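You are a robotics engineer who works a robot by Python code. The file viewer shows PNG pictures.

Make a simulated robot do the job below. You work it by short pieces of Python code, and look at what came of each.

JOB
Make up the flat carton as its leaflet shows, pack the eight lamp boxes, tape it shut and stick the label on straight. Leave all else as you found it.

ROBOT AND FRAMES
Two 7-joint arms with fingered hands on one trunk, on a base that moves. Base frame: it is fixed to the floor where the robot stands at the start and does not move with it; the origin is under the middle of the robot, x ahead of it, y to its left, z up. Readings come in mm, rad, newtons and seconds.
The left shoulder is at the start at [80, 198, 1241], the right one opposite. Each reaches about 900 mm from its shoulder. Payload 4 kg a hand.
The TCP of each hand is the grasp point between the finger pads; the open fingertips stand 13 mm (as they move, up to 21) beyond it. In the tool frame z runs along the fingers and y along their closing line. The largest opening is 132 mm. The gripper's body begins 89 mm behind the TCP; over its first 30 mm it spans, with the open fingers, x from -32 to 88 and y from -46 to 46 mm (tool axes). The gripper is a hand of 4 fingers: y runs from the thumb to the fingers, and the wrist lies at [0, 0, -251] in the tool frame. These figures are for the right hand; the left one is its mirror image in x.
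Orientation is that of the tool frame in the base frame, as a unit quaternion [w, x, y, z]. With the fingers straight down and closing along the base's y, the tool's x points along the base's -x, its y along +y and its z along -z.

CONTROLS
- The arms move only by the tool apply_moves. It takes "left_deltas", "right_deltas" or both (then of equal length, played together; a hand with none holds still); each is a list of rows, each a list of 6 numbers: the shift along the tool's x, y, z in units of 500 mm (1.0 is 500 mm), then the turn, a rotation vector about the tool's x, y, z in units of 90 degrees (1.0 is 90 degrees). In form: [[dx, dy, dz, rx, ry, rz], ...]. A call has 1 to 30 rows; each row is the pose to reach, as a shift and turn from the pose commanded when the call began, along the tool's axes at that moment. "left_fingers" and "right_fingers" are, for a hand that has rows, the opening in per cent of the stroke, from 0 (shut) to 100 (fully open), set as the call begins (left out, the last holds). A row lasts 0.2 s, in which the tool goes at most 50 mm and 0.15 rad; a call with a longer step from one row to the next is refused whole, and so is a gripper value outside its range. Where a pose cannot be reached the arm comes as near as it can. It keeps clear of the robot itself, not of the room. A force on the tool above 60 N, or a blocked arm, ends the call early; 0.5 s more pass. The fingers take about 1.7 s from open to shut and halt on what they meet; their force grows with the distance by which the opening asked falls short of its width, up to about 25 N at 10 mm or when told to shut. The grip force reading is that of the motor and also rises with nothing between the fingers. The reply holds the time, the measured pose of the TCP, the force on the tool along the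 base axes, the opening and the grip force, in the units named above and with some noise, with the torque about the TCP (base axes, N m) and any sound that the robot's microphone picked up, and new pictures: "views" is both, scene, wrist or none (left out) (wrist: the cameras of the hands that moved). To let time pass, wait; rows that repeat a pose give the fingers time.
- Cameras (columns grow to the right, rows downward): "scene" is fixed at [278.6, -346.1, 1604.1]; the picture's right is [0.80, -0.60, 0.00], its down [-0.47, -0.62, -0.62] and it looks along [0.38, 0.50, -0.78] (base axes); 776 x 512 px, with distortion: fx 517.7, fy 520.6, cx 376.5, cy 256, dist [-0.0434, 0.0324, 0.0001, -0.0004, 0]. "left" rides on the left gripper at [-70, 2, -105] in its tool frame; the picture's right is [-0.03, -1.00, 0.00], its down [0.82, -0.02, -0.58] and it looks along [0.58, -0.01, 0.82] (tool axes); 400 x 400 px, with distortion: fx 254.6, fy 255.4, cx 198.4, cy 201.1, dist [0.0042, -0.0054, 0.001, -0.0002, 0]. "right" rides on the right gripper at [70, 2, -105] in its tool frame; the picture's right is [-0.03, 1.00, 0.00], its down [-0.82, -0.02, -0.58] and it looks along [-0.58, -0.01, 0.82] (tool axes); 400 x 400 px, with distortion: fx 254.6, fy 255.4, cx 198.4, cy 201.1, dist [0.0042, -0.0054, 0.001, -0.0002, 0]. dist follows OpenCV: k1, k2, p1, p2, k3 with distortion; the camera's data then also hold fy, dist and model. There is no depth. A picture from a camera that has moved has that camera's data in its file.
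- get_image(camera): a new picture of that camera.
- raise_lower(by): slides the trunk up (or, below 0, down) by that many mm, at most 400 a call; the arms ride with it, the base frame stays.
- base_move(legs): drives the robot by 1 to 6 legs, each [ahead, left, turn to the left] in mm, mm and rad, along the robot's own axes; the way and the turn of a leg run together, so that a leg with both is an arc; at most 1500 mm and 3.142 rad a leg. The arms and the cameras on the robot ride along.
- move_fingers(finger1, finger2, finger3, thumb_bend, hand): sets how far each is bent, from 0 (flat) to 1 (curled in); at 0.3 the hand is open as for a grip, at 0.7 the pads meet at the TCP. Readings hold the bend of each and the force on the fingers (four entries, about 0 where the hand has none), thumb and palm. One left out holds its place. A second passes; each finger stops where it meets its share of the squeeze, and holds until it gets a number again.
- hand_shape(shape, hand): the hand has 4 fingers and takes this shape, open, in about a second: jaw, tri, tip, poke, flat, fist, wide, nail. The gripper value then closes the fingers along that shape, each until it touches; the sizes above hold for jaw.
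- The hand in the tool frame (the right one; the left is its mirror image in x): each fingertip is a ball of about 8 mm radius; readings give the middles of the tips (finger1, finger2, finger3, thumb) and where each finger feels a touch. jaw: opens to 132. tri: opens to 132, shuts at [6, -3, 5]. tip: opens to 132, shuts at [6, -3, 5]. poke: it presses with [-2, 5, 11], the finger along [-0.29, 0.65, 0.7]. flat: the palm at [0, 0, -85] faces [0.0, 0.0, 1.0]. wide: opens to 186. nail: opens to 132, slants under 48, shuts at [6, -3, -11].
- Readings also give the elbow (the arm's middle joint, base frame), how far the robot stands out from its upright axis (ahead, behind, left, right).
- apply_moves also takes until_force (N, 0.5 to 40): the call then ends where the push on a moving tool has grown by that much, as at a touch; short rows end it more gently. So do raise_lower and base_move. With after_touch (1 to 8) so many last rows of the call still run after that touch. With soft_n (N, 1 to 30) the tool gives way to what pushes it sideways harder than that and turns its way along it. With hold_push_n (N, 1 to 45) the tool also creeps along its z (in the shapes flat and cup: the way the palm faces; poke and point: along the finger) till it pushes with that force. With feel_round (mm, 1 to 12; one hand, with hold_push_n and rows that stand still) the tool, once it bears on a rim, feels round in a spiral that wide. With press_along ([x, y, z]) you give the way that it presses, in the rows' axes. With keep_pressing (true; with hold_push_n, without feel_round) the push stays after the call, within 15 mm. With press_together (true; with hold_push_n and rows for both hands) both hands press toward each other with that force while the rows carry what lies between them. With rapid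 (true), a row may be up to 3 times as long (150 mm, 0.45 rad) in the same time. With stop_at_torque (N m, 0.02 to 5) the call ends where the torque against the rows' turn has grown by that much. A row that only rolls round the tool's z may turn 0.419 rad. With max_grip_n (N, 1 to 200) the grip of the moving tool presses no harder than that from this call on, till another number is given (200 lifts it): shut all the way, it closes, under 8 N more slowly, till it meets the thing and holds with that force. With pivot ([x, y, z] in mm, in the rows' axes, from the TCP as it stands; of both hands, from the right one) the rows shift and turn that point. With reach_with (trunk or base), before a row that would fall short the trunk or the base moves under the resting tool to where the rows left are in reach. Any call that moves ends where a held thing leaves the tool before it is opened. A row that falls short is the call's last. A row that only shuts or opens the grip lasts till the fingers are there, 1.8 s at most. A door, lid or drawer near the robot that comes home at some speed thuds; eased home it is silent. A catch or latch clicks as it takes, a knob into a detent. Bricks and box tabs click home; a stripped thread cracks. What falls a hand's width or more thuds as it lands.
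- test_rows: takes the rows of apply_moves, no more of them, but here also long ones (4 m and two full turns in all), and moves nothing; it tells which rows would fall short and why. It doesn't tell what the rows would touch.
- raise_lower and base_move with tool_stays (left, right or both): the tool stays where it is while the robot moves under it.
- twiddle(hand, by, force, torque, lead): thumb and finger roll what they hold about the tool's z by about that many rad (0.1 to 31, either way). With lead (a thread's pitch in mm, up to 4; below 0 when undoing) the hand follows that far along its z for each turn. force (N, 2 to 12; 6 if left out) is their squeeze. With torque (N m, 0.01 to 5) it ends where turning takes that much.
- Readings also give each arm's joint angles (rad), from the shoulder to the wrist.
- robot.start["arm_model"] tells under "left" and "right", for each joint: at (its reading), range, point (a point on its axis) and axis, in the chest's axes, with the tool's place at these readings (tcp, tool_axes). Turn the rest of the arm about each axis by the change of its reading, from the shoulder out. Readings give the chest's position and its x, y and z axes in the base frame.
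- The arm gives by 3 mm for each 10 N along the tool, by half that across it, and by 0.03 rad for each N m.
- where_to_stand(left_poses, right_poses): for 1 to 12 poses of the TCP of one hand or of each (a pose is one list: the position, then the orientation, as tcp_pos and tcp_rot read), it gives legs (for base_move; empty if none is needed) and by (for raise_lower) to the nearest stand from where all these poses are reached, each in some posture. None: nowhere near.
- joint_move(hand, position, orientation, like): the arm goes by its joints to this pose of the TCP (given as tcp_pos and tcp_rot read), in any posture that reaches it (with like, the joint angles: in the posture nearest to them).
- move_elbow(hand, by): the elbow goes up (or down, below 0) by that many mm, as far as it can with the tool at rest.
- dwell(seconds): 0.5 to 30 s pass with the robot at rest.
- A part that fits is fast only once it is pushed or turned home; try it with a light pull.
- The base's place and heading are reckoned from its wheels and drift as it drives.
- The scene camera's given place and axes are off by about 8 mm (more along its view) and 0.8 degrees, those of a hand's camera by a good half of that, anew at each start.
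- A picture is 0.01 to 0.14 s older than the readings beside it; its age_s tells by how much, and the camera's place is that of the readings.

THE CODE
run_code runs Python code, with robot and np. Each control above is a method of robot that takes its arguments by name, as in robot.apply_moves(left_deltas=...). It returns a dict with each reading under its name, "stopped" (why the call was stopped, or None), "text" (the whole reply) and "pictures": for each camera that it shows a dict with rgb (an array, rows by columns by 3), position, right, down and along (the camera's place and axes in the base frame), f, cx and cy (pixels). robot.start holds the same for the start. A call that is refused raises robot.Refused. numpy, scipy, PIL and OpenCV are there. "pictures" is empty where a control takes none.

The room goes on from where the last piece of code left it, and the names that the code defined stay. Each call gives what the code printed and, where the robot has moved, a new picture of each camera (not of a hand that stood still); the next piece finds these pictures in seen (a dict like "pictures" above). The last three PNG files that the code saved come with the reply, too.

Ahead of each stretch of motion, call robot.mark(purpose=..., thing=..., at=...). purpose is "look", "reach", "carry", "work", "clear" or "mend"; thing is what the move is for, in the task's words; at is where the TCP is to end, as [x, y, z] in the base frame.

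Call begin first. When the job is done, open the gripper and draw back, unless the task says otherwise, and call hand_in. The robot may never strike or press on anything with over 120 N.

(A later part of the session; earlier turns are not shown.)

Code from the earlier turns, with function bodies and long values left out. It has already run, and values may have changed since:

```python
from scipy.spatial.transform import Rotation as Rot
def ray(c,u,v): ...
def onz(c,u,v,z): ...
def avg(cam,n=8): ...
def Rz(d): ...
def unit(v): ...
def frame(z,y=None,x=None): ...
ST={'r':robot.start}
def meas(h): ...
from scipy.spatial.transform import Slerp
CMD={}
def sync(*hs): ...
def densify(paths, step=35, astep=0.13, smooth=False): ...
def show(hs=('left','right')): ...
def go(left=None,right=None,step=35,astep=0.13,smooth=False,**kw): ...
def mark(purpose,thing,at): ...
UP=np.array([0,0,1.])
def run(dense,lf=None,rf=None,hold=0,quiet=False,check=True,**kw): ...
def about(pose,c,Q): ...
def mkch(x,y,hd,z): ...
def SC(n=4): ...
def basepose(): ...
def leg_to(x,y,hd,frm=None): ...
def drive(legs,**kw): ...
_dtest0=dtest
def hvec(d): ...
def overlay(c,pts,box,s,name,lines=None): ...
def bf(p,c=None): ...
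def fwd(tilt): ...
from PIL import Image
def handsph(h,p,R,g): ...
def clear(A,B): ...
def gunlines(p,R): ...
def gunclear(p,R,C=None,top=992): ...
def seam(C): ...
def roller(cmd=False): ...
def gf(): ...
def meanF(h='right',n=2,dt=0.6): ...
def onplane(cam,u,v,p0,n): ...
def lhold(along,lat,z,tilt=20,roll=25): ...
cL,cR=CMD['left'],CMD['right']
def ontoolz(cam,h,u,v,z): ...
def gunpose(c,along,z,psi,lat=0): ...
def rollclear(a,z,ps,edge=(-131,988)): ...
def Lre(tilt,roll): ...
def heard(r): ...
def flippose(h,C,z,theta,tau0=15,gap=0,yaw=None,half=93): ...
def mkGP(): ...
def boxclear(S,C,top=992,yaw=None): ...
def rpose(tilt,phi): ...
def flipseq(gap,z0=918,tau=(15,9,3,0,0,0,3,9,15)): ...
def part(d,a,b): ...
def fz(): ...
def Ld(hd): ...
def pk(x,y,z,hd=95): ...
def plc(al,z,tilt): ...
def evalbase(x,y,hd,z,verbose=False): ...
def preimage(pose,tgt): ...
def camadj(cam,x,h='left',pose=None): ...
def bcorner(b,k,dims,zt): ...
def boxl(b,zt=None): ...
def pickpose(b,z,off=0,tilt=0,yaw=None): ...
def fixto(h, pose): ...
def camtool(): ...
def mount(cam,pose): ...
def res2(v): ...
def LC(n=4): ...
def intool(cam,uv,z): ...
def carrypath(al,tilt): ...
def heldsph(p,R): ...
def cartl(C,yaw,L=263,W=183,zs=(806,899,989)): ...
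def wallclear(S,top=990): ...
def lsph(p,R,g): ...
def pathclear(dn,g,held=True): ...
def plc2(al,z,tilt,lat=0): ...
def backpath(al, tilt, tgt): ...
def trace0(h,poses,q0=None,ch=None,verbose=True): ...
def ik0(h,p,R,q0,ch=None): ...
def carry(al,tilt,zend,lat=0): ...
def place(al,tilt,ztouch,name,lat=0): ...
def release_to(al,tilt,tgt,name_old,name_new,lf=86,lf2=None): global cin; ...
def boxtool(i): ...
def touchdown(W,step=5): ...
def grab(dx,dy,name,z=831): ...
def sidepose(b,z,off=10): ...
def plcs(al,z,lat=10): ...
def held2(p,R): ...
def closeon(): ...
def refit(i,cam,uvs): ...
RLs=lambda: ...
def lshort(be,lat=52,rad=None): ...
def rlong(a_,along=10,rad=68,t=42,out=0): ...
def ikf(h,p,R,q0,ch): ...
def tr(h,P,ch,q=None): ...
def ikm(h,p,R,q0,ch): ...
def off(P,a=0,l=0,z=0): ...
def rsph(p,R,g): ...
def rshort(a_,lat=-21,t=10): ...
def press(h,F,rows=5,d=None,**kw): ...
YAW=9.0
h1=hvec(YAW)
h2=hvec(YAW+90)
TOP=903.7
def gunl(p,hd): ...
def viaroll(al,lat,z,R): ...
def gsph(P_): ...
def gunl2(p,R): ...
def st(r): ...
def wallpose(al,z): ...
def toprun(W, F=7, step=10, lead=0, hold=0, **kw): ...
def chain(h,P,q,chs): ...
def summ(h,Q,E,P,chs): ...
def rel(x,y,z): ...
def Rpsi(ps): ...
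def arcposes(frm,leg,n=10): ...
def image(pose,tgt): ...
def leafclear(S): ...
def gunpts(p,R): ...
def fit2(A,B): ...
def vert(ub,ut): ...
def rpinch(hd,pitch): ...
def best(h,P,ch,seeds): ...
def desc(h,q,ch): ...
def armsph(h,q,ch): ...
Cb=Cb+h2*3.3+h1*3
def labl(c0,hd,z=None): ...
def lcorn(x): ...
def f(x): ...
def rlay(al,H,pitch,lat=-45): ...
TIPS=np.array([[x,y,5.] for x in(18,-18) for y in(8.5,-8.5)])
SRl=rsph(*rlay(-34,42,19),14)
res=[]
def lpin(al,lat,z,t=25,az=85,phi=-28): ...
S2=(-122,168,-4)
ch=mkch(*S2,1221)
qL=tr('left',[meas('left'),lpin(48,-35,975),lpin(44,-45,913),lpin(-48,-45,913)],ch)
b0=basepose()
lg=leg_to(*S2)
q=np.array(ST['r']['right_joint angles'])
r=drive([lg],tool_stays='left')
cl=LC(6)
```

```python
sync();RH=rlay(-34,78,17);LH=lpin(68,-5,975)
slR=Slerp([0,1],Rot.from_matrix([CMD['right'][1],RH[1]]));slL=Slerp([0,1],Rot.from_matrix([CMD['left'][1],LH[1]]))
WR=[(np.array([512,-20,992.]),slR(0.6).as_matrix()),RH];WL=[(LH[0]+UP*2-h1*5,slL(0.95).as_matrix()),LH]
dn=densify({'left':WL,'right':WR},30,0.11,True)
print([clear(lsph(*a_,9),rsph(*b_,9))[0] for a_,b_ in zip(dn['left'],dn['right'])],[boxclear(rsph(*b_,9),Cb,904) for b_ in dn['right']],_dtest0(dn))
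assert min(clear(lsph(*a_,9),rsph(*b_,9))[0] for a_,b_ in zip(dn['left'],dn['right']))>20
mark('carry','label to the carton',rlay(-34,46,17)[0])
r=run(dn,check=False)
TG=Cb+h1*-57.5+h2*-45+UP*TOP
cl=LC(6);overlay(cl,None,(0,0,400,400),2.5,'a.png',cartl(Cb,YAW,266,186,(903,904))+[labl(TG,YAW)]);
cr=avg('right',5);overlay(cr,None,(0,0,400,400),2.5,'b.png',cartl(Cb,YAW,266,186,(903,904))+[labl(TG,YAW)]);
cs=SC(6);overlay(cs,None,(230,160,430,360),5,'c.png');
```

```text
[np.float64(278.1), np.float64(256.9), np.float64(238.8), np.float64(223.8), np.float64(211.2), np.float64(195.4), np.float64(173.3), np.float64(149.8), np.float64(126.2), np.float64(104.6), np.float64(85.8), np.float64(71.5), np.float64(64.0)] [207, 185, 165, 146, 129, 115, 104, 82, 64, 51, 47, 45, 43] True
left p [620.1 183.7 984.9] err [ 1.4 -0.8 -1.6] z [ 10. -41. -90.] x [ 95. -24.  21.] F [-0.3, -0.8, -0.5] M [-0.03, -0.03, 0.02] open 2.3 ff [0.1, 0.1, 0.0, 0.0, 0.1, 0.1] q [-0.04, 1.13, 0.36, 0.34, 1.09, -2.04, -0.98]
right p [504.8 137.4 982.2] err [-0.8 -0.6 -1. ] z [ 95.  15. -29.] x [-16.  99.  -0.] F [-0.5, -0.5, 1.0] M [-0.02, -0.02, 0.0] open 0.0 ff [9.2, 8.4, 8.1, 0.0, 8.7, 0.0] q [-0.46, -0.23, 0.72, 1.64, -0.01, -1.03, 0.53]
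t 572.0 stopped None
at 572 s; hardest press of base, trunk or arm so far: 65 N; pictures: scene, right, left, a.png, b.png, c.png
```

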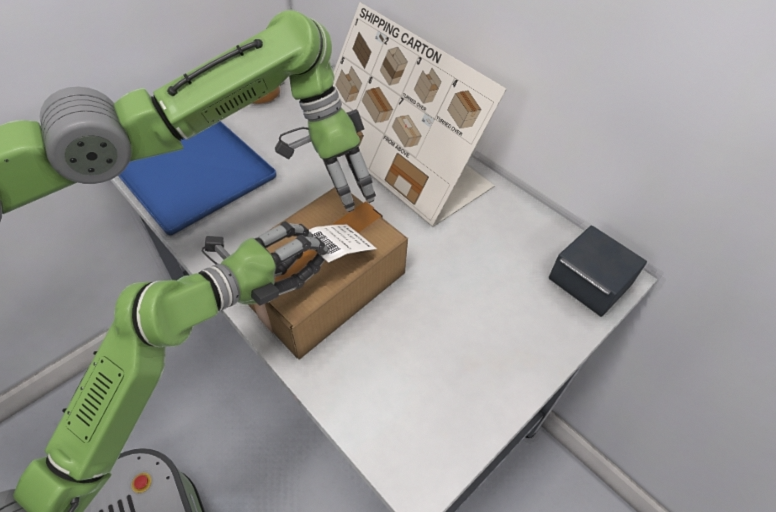

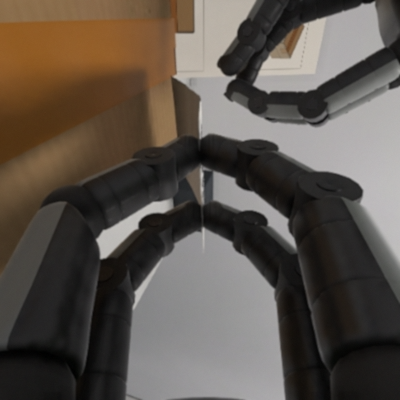

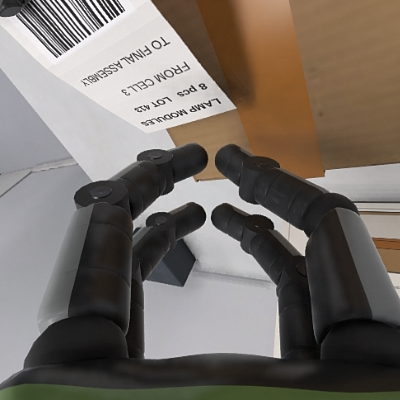

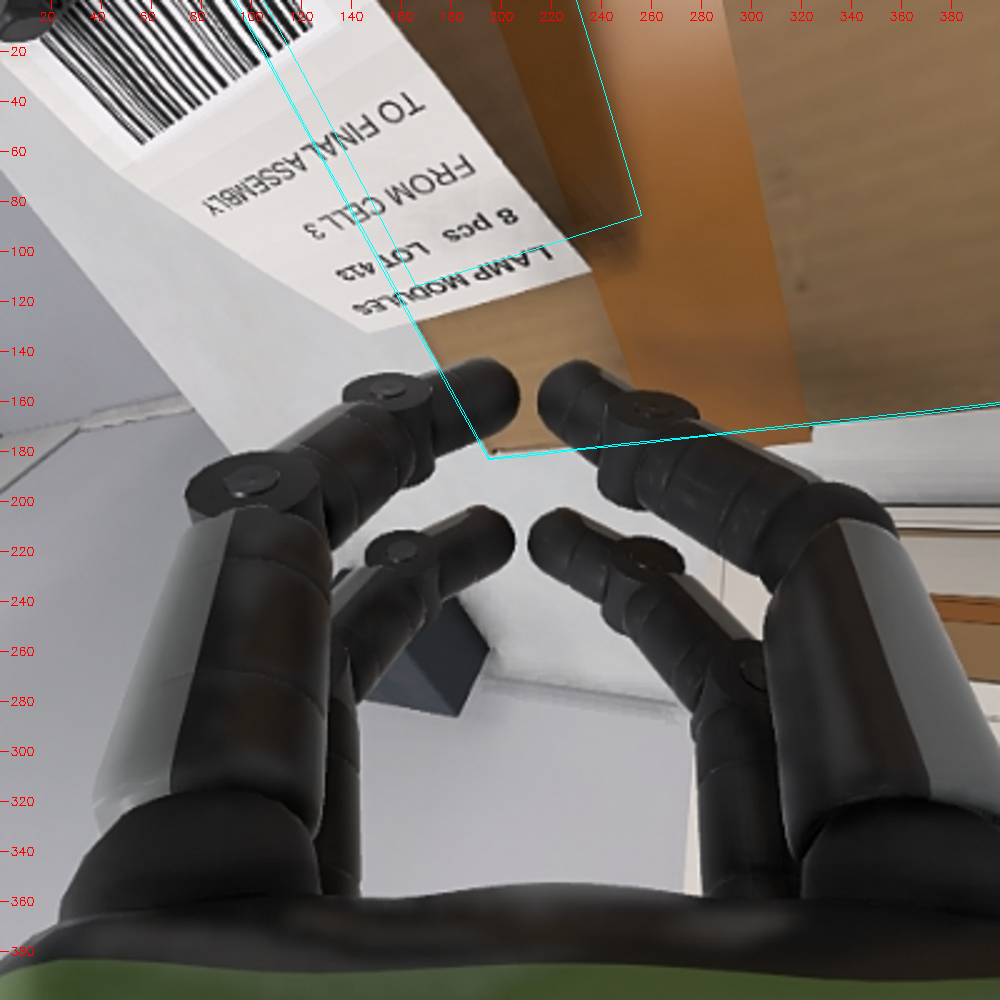

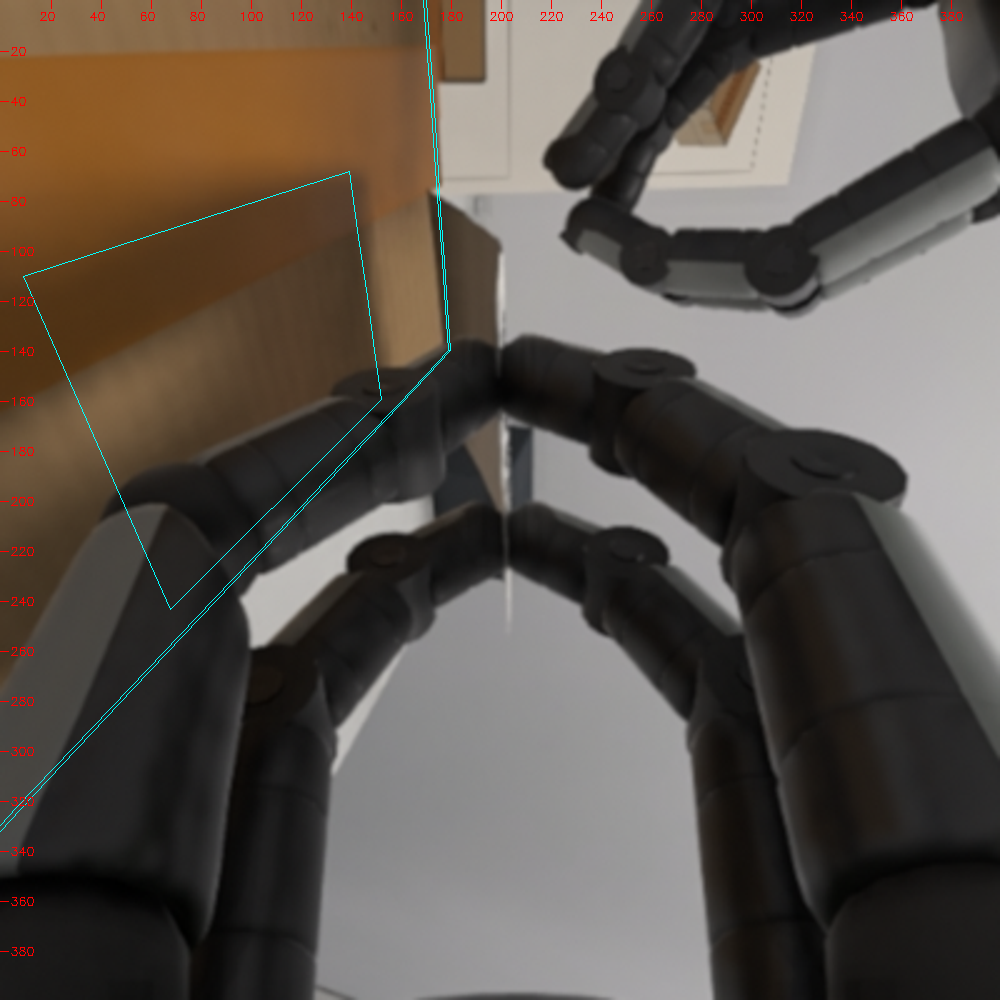

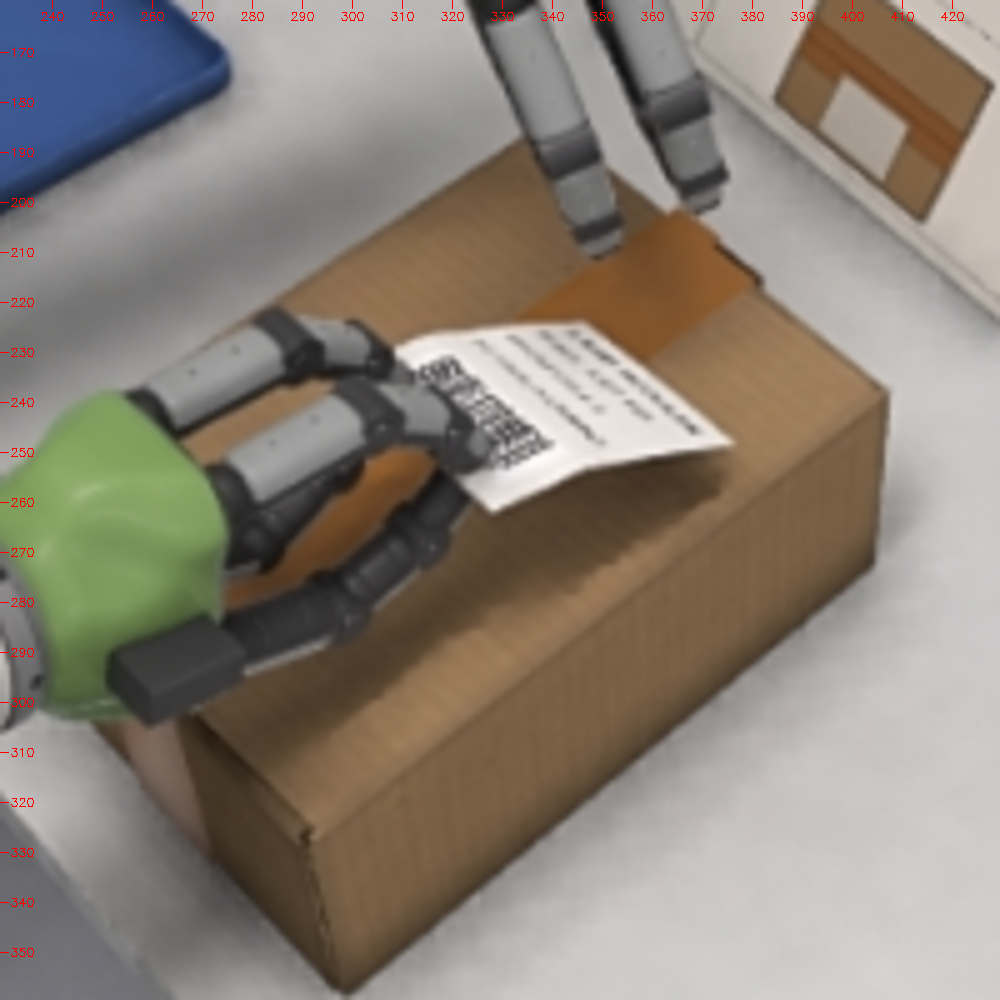

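```python
def tri(obs):
    A=np.zeros((3,3));b=np.zeros(3)
    for o,d_ in obs:
        d_=unit(d_);M=np.eye(3)-np.outer(d_,d_);A+=M;b+=M@o
    P=np.linalg.solve(A,b);return P,[round(float(np.linalg.norm(np.cross(P-o,unit(d_)))),1) for o,d_ in obs]
# scene frame -> carton frame by the carton's own long edges
sA=[onz(cs,*uv,903) for uv in [(226.5,258.5),(339,184),(407.5,238),(291,327)]]
yS=np.degrees(np.arctan2(*((sA[1]-sA[0])+(sA[2]-sA[3]))[1::-1]));cS=np.mean(sA,0)*[1,1,0];print(yS,cS)
def sray(u,v_):
    o,d_=ray(cs,u,v_);Q=Rz(YAW-yS);return Cb+Q@(o-cS),Q@d_
FLp=tri([ray(cl,236,108.5),sray(346.5,223.5),ray(cr,171,75)]);FRp=tri([ray(cl,146,133),sray(376.5,248)])
FL2=tri([ray(cl,236,108.5),sray(346.5,223.5)])
for P,e in (FLp,FL2,FRp): print(np.round(bf(P,Cb),1),e)
for z in (927,930,933):
    a_,b_=bf(onz(cl,236,108.5,z),Cb),bf(onz(cl,146,133,z),Cb);print(z,np.round(a_,1),np.round(b_,1),round(np.linalg.norm(a_-b_),1),round(np.degrees(np.arctan2(b_[0]-a_[0],a_[1]-b_[1])),2))
    o,d_=sray(346.5,223.5);a_=bf(o+d_*(z-o[2])/d_[2],Cb);o,d_=sray(376.5,248);b_=bf(o+d_*(z-o[2])/d_[2],Cb);print('  sc',np.round(a_,1),np.round(b_,1),round(np.linalg.norm(a_-b_),1),round(np.degrees(np.arctan2(b_[0]-a_[0],a_[1]-b_[1])),2))
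for uv in [(197,1),(252,143),(288,1),(324,170),(166,130),(190,172)]: print(np.round(bf(onz(cl,*uv,904),Cb),1))
p,R=meas('right');print(bf(p+R[:,2]*5,Cb),np.degrees(np.arctan2(R[1,2],R[0,2])),R[2,0])
```

```text
7.571206044675102 [538.9 172.    0. ]
[ 59.6 -11.2 930.1] [1.4, 1.0, 0.9]
[ 59.4 -11.8 930.7] [1.1, 1.1]
[ 58.6 -87.7 930.8] [1.3, 1.3]
927 [ 61.9 -13.8 927. ] [ 61.5 -92.2 927. ] 78.4 -0.3
  sc [ 60.3  -9.3 927. ] [ 59.3 -85.7 927. ] 76.4 -0.78
930 [ 60.8 -12.5 930. ] [ 60.3 -89.2 930. ] 76.8 -0.3
  sc [ 58.6 -11.4 930. ] [ 57.6 -87.4 930. ] 76.0 -0.78
933 [ 59.6 -11.1 933. ] [ 59.2 -86.2 933. ] 75.2 -0.3
  sc [ 56.8 -13.5 933. ] [ 55.8 -89.2 933. ] 75.7 -0.78
[  3.7 -24.4 904. ]
[100.1 -21.6 904. ]
[ 23.5  22.4 904. ]
[133.3  24.6 904. ]
[ 72.2 -92.2 904. ]
[118.7 -91.3 904. ]
[-34.8 -45.5 980.8] 9.038337681930917 -0.0008882309400445321
at 572 s; hardest press of base, trunk or arm so far: 65 N; pictures: none, as the robot has not moved
```

```python
pR,RR_=CMD['right'];piv=pR+RR_[:,2]*5
RT=about((pR,RR_),piv,Rz(1.0));RT=(RT[0]+h1*-4.0+h2*3.3,RT[1])
LH2=lpin(47,-40,950)
WR=[(RT[0]-UP*12,RT[1]),(RT[0]-UP*30,RT[1])];WL=[((CMD['left'][0]+LH2[0])/2+UP*6,LH2[1]),LH2]
dn=densify({'left':WL,'right':WR},7,0.05,True)
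print([clear(lsph(*a_,9),rsph(*b_,9))[0] for a_,b_ in zip(dn['left'],dn['right'])],[boxclear(rsph(*b_,9),Cb,904) for b_ in dn['right']])
mark('work','lay the label on the carton',WR[-1][0])
r=run(dn,check=False)
cl=LC(6);overlay(cl,None,(0,0,400,400),2.5,'a.png',[labl(TG,YAW)]);
cr=avg('right',5);overlay(cr,None,(60,20,300,300),3.6,'b.png',[labl(TG,YAW)]);
cs=SC(6);overlay(cs,None,(260,180,420,340),6,'c.png');
```

```text
[np.float64(62.7), np.float64(61.9), np.float64(60.9), np.float64(57.6), np.float64(54.3), np.float64(51.2), np.float64(48.5)] [39, 35, 31, 27, 23, 18, 13]
left p [605.  145.  961.9] err [ 1.5 -1.7  0.4] z [ 10. -41. -90.] x [ 95. -24.  21.] F [-0.7, -0.2, -1.3] M [-0.05, -0.01, 0.0] open 2.3 ff [0.0, 0.0, 0.0, 0.1, 0.1, 0.0] q [-0.11, 1.0, 0.44, 0.4, 1.07, -2.01, -0.94]
right p [501.  139.5 951.2] err [-0.1 -1.1 -2. ] z [ 94.  17. -29.] x [-17.  98.  -0.] F [-0.3, 1.4, 0.1] M [-0.01, 0.04, -0.04] open 0.0 ff [9.1, 8.5, 8.1, 0.0, 8.6, 0.0] q [-0.46, -0.25, 0.67, 1.63, -0.04, -0.93, 0.51]
t 573.9 stopped None
at 574 s; hardest press of base, trunk or arm so far: 65 N; pictures: scene, right, left, a.png, b.png, c.png
```

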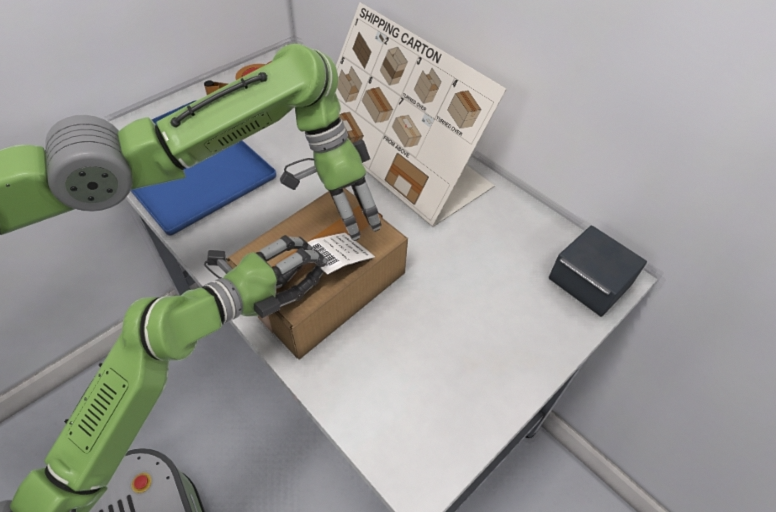

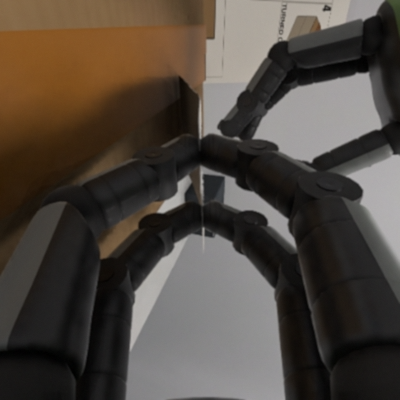

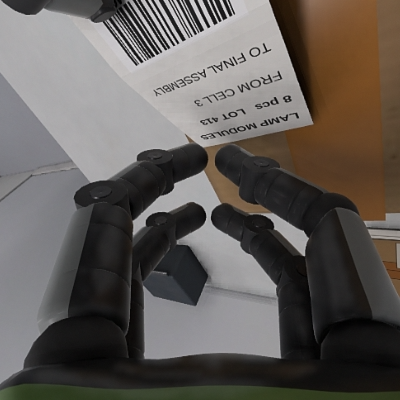

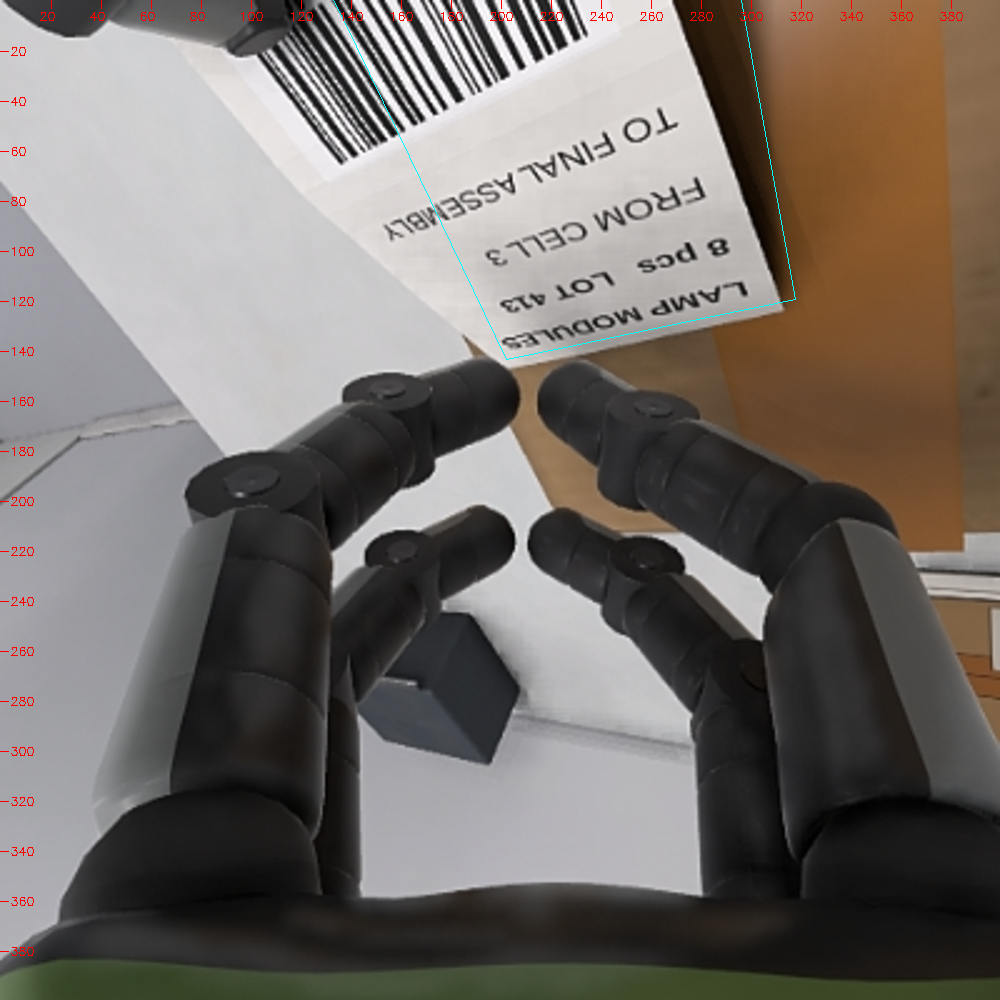

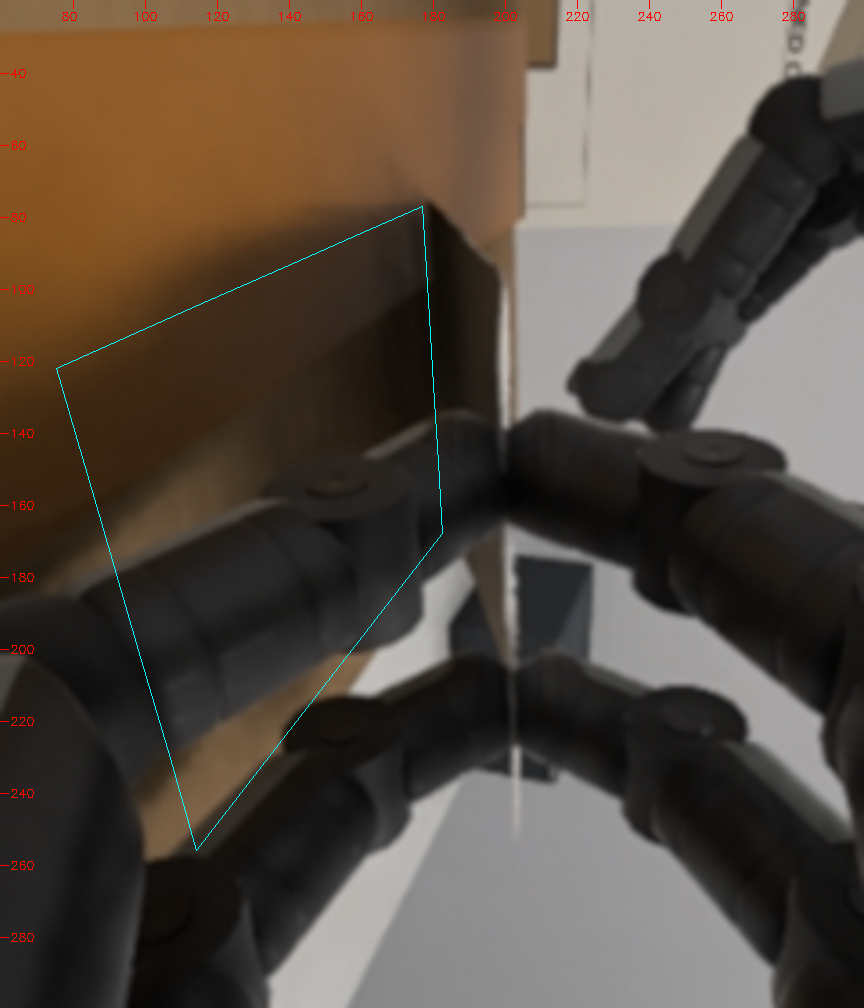

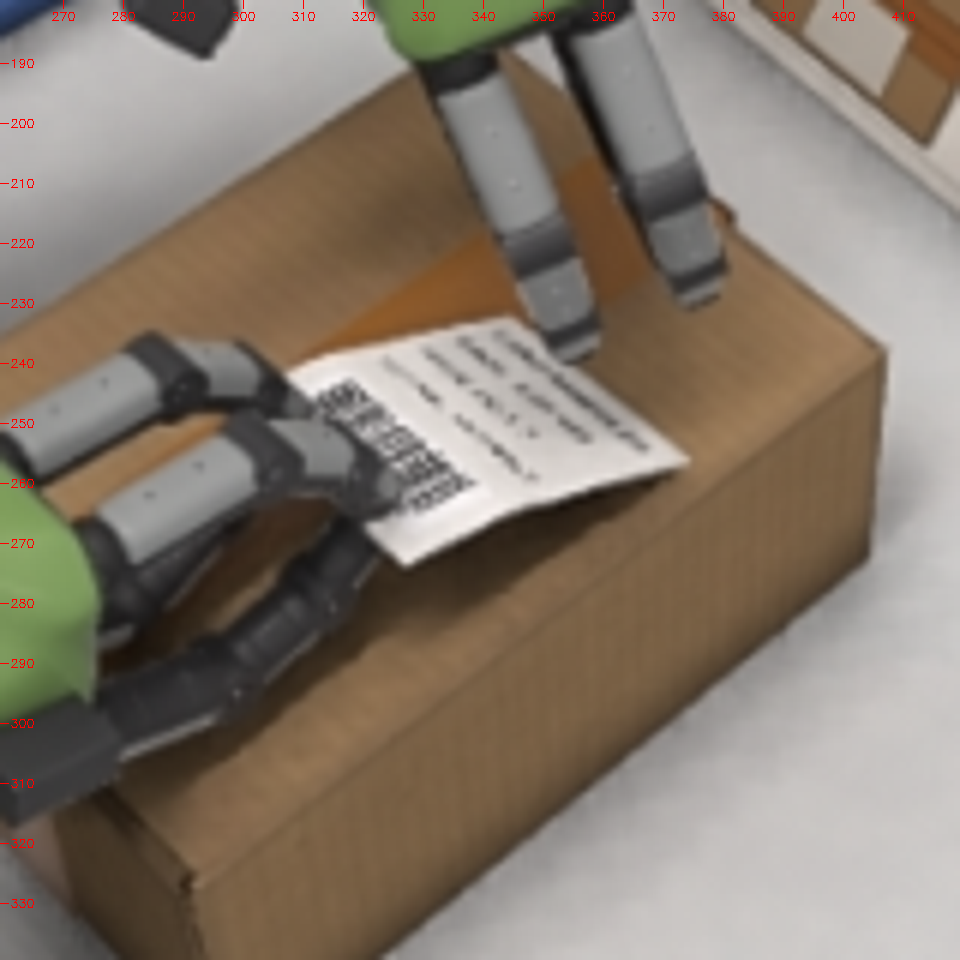

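```python
import inspect
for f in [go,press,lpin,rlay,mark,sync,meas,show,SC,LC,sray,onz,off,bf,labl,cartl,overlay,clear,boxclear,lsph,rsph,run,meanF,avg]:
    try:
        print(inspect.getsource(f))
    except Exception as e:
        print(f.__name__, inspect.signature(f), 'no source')
print(CMD)
print(Cb,YAW,TOP,TG,h1,h2)
```

```text
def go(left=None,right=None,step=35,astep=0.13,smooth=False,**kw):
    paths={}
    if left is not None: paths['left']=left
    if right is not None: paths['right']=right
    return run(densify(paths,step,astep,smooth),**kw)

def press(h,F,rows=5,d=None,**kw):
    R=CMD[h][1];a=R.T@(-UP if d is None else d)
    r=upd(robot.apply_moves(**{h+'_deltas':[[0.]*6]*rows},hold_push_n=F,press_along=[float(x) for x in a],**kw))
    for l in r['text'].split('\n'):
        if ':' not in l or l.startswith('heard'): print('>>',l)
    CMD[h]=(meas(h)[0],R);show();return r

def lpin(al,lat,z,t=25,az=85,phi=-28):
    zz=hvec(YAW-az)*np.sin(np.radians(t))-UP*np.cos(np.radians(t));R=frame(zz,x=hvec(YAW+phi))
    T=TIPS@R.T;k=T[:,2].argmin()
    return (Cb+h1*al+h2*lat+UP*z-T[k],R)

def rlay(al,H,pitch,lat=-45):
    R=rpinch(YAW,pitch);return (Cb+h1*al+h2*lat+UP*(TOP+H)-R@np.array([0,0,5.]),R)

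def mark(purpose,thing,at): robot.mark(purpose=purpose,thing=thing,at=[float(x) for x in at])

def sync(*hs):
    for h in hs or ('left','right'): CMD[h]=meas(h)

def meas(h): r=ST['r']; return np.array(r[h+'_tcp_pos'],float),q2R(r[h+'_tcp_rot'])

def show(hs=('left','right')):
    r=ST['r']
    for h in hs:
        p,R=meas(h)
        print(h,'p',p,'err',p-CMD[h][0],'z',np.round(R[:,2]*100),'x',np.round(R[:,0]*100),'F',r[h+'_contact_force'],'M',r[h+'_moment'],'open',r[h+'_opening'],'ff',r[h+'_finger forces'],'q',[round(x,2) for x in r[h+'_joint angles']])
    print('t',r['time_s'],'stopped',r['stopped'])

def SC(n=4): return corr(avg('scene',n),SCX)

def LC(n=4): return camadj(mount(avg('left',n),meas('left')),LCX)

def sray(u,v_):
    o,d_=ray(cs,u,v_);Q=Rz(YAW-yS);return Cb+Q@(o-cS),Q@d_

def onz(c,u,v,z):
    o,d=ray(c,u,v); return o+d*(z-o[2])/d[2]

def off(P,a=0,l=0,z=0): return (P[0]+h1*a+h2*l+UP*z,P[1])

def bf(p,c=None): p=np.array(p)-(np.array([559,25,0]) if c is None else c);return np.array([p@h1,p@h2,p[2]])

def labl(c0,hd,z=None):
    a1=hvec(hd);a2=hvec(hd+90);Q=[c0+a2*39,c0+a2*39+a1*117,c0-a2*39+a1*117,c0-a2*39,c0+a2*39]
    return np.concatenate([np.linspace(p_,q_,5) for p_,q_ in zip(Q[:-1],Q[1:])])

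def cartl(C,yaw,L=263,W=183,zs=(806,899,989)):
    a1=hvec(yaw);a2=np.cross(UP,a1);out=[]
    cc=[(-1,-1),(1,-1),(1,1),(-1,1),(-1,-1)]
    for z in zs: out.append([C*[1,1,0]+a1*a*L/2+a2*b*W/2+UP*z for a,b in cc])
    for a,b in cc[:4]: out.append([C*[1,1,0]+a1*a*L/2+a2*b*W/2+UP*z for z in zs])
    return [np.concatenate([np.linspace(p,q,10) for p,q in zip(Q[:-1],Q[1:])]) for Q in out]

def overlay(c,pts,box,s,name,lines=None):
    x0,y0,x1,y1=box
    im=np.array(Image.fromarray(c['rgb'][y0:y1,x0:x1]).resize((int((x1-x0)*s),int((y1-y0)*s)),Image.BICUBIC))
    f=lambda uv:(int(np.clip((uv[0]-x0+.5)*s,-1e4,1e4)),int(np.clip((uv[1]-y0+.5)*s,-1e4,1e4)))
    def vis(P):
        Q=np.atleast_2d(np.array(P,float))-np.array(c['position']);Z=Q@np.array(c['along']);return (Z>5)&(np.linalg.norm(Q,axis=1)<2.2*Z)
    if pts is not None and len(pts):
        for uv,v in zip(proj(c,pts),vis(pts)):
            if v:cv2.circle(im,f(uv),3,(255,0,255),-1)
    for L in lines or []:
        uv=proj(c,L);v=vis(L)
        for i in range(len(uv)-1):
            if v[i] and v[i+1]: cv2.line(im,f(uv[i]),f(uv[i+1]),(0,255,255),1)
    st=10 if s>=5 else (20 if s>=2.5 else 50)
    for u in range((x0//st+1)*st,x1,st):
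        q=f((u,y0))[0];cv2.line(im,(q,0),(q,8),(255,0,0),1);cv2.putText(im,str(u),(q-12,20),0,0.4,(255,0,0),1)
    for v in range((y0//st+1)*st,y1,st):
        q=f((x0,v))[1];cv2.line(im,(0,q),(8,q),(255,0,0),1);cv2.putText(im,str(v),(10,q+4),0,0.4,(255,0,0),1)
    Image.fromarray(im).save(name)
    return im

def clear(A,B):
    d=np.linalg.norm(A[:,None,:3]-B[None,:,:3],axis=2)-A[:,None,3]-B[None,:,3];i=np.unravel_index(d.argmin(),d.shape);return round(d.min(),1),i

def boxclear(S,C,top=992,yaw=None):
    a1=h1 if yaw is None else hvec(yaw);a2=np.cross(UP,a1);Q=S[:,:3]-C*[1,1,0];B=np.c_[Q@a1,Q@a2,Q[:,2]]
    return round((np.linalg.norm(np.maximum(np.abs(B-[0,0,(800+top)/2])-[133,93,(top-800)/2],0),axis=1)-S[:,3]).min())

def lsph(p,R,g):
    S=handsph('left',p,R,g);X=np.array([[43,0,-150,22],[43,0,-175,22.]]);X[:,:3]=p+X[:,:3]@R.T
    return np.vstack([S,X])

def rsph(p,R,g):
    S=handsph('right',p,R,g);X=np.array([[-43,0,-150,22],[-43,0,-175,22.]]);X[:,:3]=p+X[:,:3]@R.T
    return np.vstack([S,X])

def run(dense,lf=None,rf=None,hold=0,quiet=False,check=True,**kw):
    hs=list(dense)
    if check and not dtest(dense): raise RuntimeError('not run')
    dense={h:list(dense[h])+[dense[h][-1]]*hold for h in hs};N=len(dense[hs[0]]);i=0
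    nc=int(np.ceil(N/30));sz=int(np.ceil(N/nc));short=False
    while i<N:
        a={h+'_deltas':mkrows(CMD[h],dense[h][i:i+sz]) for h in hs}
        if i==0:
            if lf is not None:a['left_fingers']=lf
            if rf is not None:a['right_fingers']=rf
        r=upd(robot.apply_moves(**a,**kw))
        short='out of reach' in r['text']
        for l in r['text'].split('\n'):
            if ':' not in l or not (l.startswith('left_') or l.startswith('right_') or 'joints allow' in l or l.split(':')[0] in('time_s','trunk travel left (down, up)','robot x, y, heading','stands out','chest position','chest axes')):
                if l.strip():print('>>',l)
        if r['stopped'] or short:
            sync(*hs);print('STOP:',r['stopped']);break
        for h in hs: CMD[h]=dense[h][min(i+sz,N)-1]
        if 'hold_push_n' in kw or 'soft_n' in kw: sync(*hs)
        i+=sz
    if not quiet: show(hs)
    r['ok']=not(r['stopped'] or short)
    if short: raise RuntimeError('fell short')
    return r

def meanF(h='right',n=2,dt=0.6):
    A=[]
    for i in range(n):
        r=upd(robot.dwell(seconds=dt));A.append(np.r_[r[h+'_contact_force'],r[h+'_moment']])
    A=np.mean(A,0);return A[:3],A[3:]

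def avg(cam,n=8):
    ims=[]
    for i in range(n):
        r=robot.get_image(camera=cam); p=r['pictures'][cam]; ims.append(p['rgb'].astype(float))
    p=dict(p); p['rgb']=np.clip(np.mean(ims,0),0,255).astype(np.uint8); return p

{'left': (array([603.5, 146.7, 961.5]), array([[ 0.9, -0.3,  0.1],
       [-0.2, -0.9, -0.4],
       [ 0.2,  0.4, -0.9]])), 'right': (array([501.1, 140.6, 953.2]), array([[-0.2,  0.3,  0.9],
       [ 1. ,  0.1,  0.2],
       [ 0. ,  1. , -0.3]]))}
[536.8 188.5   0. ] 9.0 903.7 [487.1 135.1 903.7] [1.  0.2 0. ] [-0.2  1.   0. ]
at 574 s; hardest press of base, trunk or arm so far: 65 N; pictures: none, as the robot has not moved
```

```python
cL=LC(4);cs2=SC(4)
overlay(cL,None,(0,0,400,400),2,'a.png',lines=[labl(TG,YAW)]+cartl(Cb,YAW,266,186,(903.7,)))
overlay(cs2,None,(200,120,520,400),3,'b.png')
cR=avg('right',4);Image.fromarray(cR['rgb']).resize((800,800),Image.BICUBIC).save('c.png')
show()
print(TIPS)
p,R=meas('left');print((TIPS@R.T+p-Cb)@np.c_[h1,h2,UP])
```

```text
Traceback (most recent call last):
  File "code290", line 2, in <module>
    overlay(cL,None,(0,0,400,400),2,'a.png',lines=[labl(TG,YAW)]+cartl(Cb,YAW,266,186,(903.7,)))
                                                                 ~~~~~^^^^^^^^^^^^^^^^^^^^^^^^^
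  File "code189", line 12, in cartl
    return [np.concatenate([np.linspace(p,q,10) for p,q in zip(Q[:-1],Q[1:])]) for Q in out]
            ~~~~~~~~~~~~~~^^^^^^^^^^^^^^^^^^^^^^^^^^^^^^^^^^^^^^^^^^^^^^^^^^^^
ValueError: need at least one array to concatenate
at 574 s; hardest press of base, trunk or arm so far: 65 N; pictures: none, as the robot has not moved
```

```python
cL=LC(4);cs2=SC(4)
overlay(cL,None,(0,0,400,400),2,'a.png',lines=[labl(TG,YAW)]+cartl(Cb,YAW,266,186,(903.7,903.6))[:1])
overlay(cs2,None,(200,120,520,400),3,'b.png')
cR=avg('right',4);Image.fromarray(cR['rgb']).resize((800,800),Image.BICUBIC).save('c.png')
show()
print(TIPS)
p,R=meas('left');print((TIPS@R.T+p-Cb)@np.c_[h1,h2,UP])
```

```text
left p [605.  145.  961.9] err [ 1.5 -1.7  0.4] z [ 10. -41. -90.] x [ 95. -24.  21.] F [-0.7, -0.2, -1.3] M [-0.05, -0.01, 0.0] open 2.3 ff [0.0, 0.0, 0.0, 0.1, 0.1, 0.0] q [-0.11, 1.0, 0.44, 0.4, 1.07, -2.01, -0.94]
right p [501.  139.5 951.2] err [-0.1 -1.1 -2. ] z [ 94.  17. -29.] x [-17.  98.  -0.] F [-0.3, 1.4, 0.1] M [-0.01, 0.04, -0.04] open 0.0 ff [9.1, 8.5, 8.1, 0.0, 8.6, 0.0] q [-0.46, -0.25, 0.67, 1.63, -0.04, -0.93, 0.51]
t 573.9 stopped None
[[ 18.    8.5   5. ]
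 [ 18.   -8.5   5. ]
 [-18.    8.5   5. ]
 [-18.   -8.5   5. ]]
[[ 73.2 -69.7 964.4]
 [ 80.6 -55.7 958.1]
 [ 40.8 -55.9 956.6]
 [ 48.2 -41.9 950.4]]
at 574 s; hardest press of base, trunk or arm so far: 65 N; pictures: a.png, b.png, c.png
```

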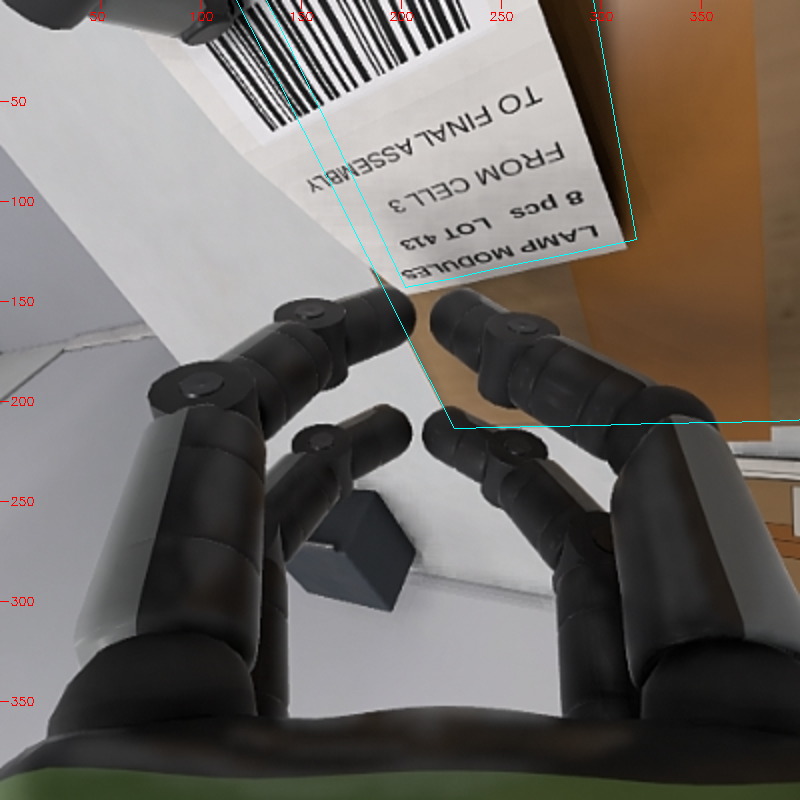

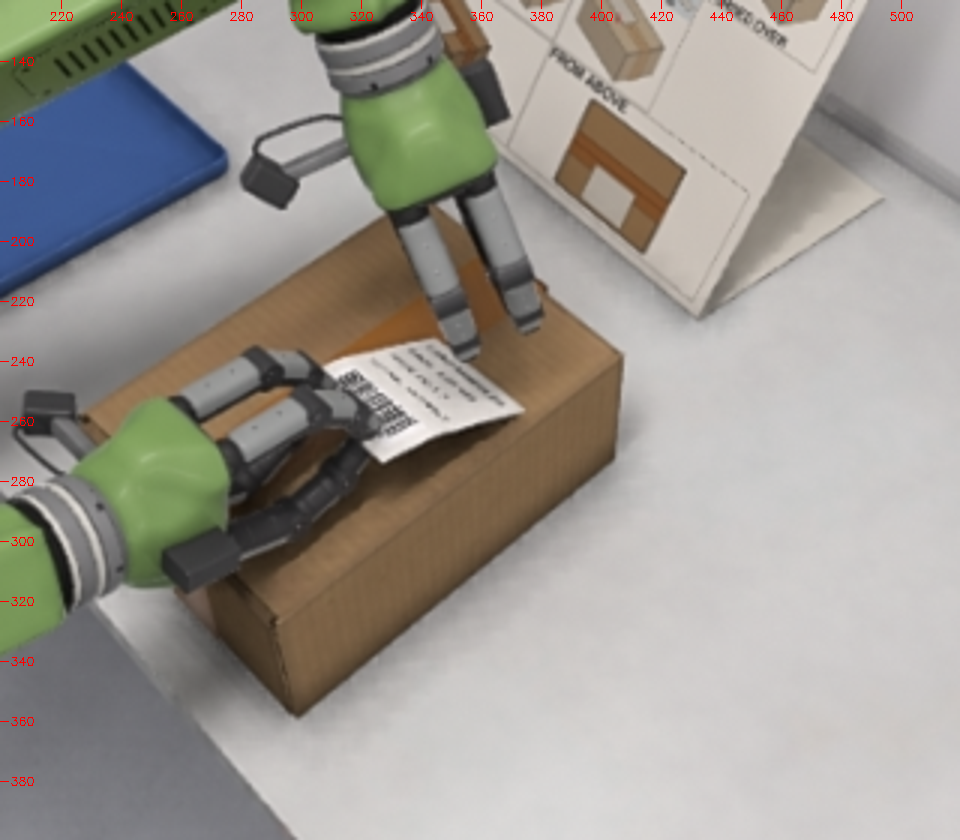

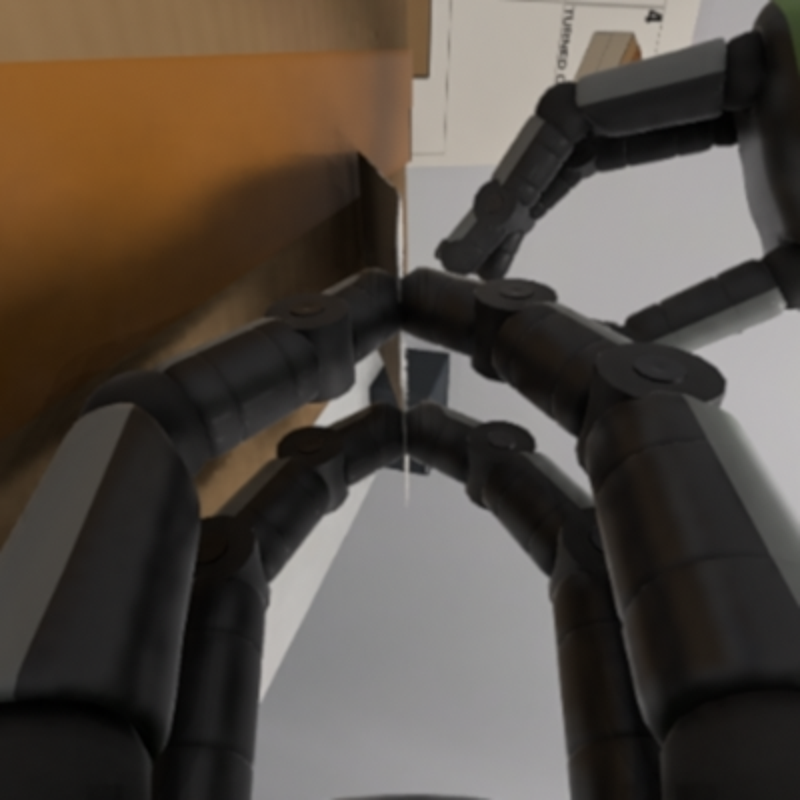

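```python
pR,RR=meas('right')
print('now pinch',(pR+RR@np.array([0,0,5.])-Cb)@np.c_[h1,h2,UP], 'head',np.degrees(np.arctan2(RR[1,2],RR[0,2])))
print('now clear',boxclear(rsph(pR,RR,0),Cb,904))
for al,H,pt in [(-39,46,17),(-40,40,20),(-40,38,22),(-40,36,24),(-41,34,26)]:
    P=rlay(al,H,pt,-43);L=lpin(45,-45,912)
    print(al,H,pt,[boxclear(rsph(*P,g),Cb,904) for g in (0,12,20)],clear(rsph(*P,0),lsph(*L,2)),clear(rsph(*P,20),lsph(*L,2)))
```

```text
now pinch [-38.3 -42.8 949.7] head 9.966431572929864
now clear 12
-39 46 17 [12, 10, 6] (np.float64(30.8), (np.int64(4), np.int64(67))) (np.float64(24.8), (np.int64(2), np.int64(67)))
-40 40 20 [9, 7, 4] (np.float64(33.0), (np.int64(4), np.int64(67))) (np.float64(27.6), (np.int64(3), np.int64(67)))
-40 38 22 [9, 7, 4] (np.float64(33.1), (np.int64(4), np.int64(67))) (np.float64(27.9), (np.int64(3), np.int64(67)))
-40 36 24 [9, 7, 4] (np.float64(33.1), (np.int64(6), np.int64(67))) (np.float64(28.0), (np.int64(4), np.int64(67)))
-41 34 26 [10, 8, 5] (np.float64(33.6), (np.int64(6), np.int64(67))) (np.float64(28.7), (np.int64(4), np.int64(67)))
at 574 s; hardest press of base, trunk or arm so far: 65 N; pictures: none, as the robot has not moved
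```

```python
p0,R0=CMD['right'];pin0=p0+R0@np.array([0,0,5.])
R1=Rot.from_rotvec(h2*np.radians(4.0)).as_matrix()@R0
print(R1[:,2])
pin1=pin0-UP*5-h1*2.0
PR=(pin1-R1@np.array([0,0,5.]),R1)
PL=lpin(45,-45,914)
mark('work','label',PL[0])
r=go(left=[lpin(46,-43,926),PL],right=[((p0+PR[0])/2,Rot.from_rotvec(h2*np.radians(2.0)).as_matrix()@R0),PR],step=12)
r=press('left',5,5,keep_pressing=True)
p,R=meas('left');print((TIPS@R.T+p-Cb)@np.c_[h1,h2,UP])
cL=LC(4);cs2=SC(4)
overlay(cL,None,(0,0,400,400),2,'a.png',lines=[labl(TG,YAW)]+cartl(Cb,YAW,266,186,(903.7,903.6))[:1])
overlay(cs2,None,(200,120,520,400),3,'b.png')
cR=avg('right',4);Image.fromarray(cR['rgb']).resize((800,800),Image.BICUBIC).save('c.png')
```

```text
[ 0.9  0.2 -0.4]
left p [602.6 140.2 927.1] err [ 0.3 -1.2  1.6] z [ 10. -41. -90.] x [ 95. -24.  21.] F [0.6, 0.0, 1.6] M [0.02, 0.04, -0.01] open 2.3 ff [0.1, 0.0, 0.0, 0.1, 2.2, 0.0] q [-0.12, 0.97, 0.39, 0.42, 1.02, -1.94, -0.99]
right p [500.7 140.5 946.8] err [ 1.5  0.2 -1.7] z [ 92.  16. -36.] x [-17.  98.   0.] F [1.0, 0.3, -0.7] M [0.03, 0.03, -0.01] open 0.0 ff [9.1, 8.1, 8.3, 0.1, 8.7, 0.0] q [-0.46, -0.24, 0.71, 1.61, 0.03, -1.04, 0.52]
t 575.3 stopped None
left p [602.6 140.  925.6] err [0. 0. 0.] z [ 10. -41. -90.] x [ 95. -24.  21.] F [0.5, -0.6, 4.9] M [0.05, 0.11, 0.01] open 3.2 ff [0.1, 0.0, 0.0, 0.0, 5.7, 0.0] q [-0.12, 0.98, 0.39, 0.42, 1.02, -1.93, -0.99]
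right p [500.8 140.4 947.2] err [ 1.6  0.1 -1.3] z [ 92.  16. -36.] x [-17.  98.   0.] F [1.5, -0.8, -1.1] M [0.02, 0.07, -0.01] open 0.0 ff [8.9, 7.9, 8.3, 0.1, 8.8, 0.1] q [-0.46, -0.24, 0.71, 1.61, 0.03, -1.04, 0.52]
t 576.4 stopped None
[[ 70.  -74.2 928.1]
 [ 77.4 -60.3 921.8]
 [ 37.7 -60.4 920.3]
 [ 45.1 -46.5 914.1]]
at 576 s; hardest press of base, trunk or arm so far: 65 N; pictures: scene, right, left, a.png, b.png, c.png
```

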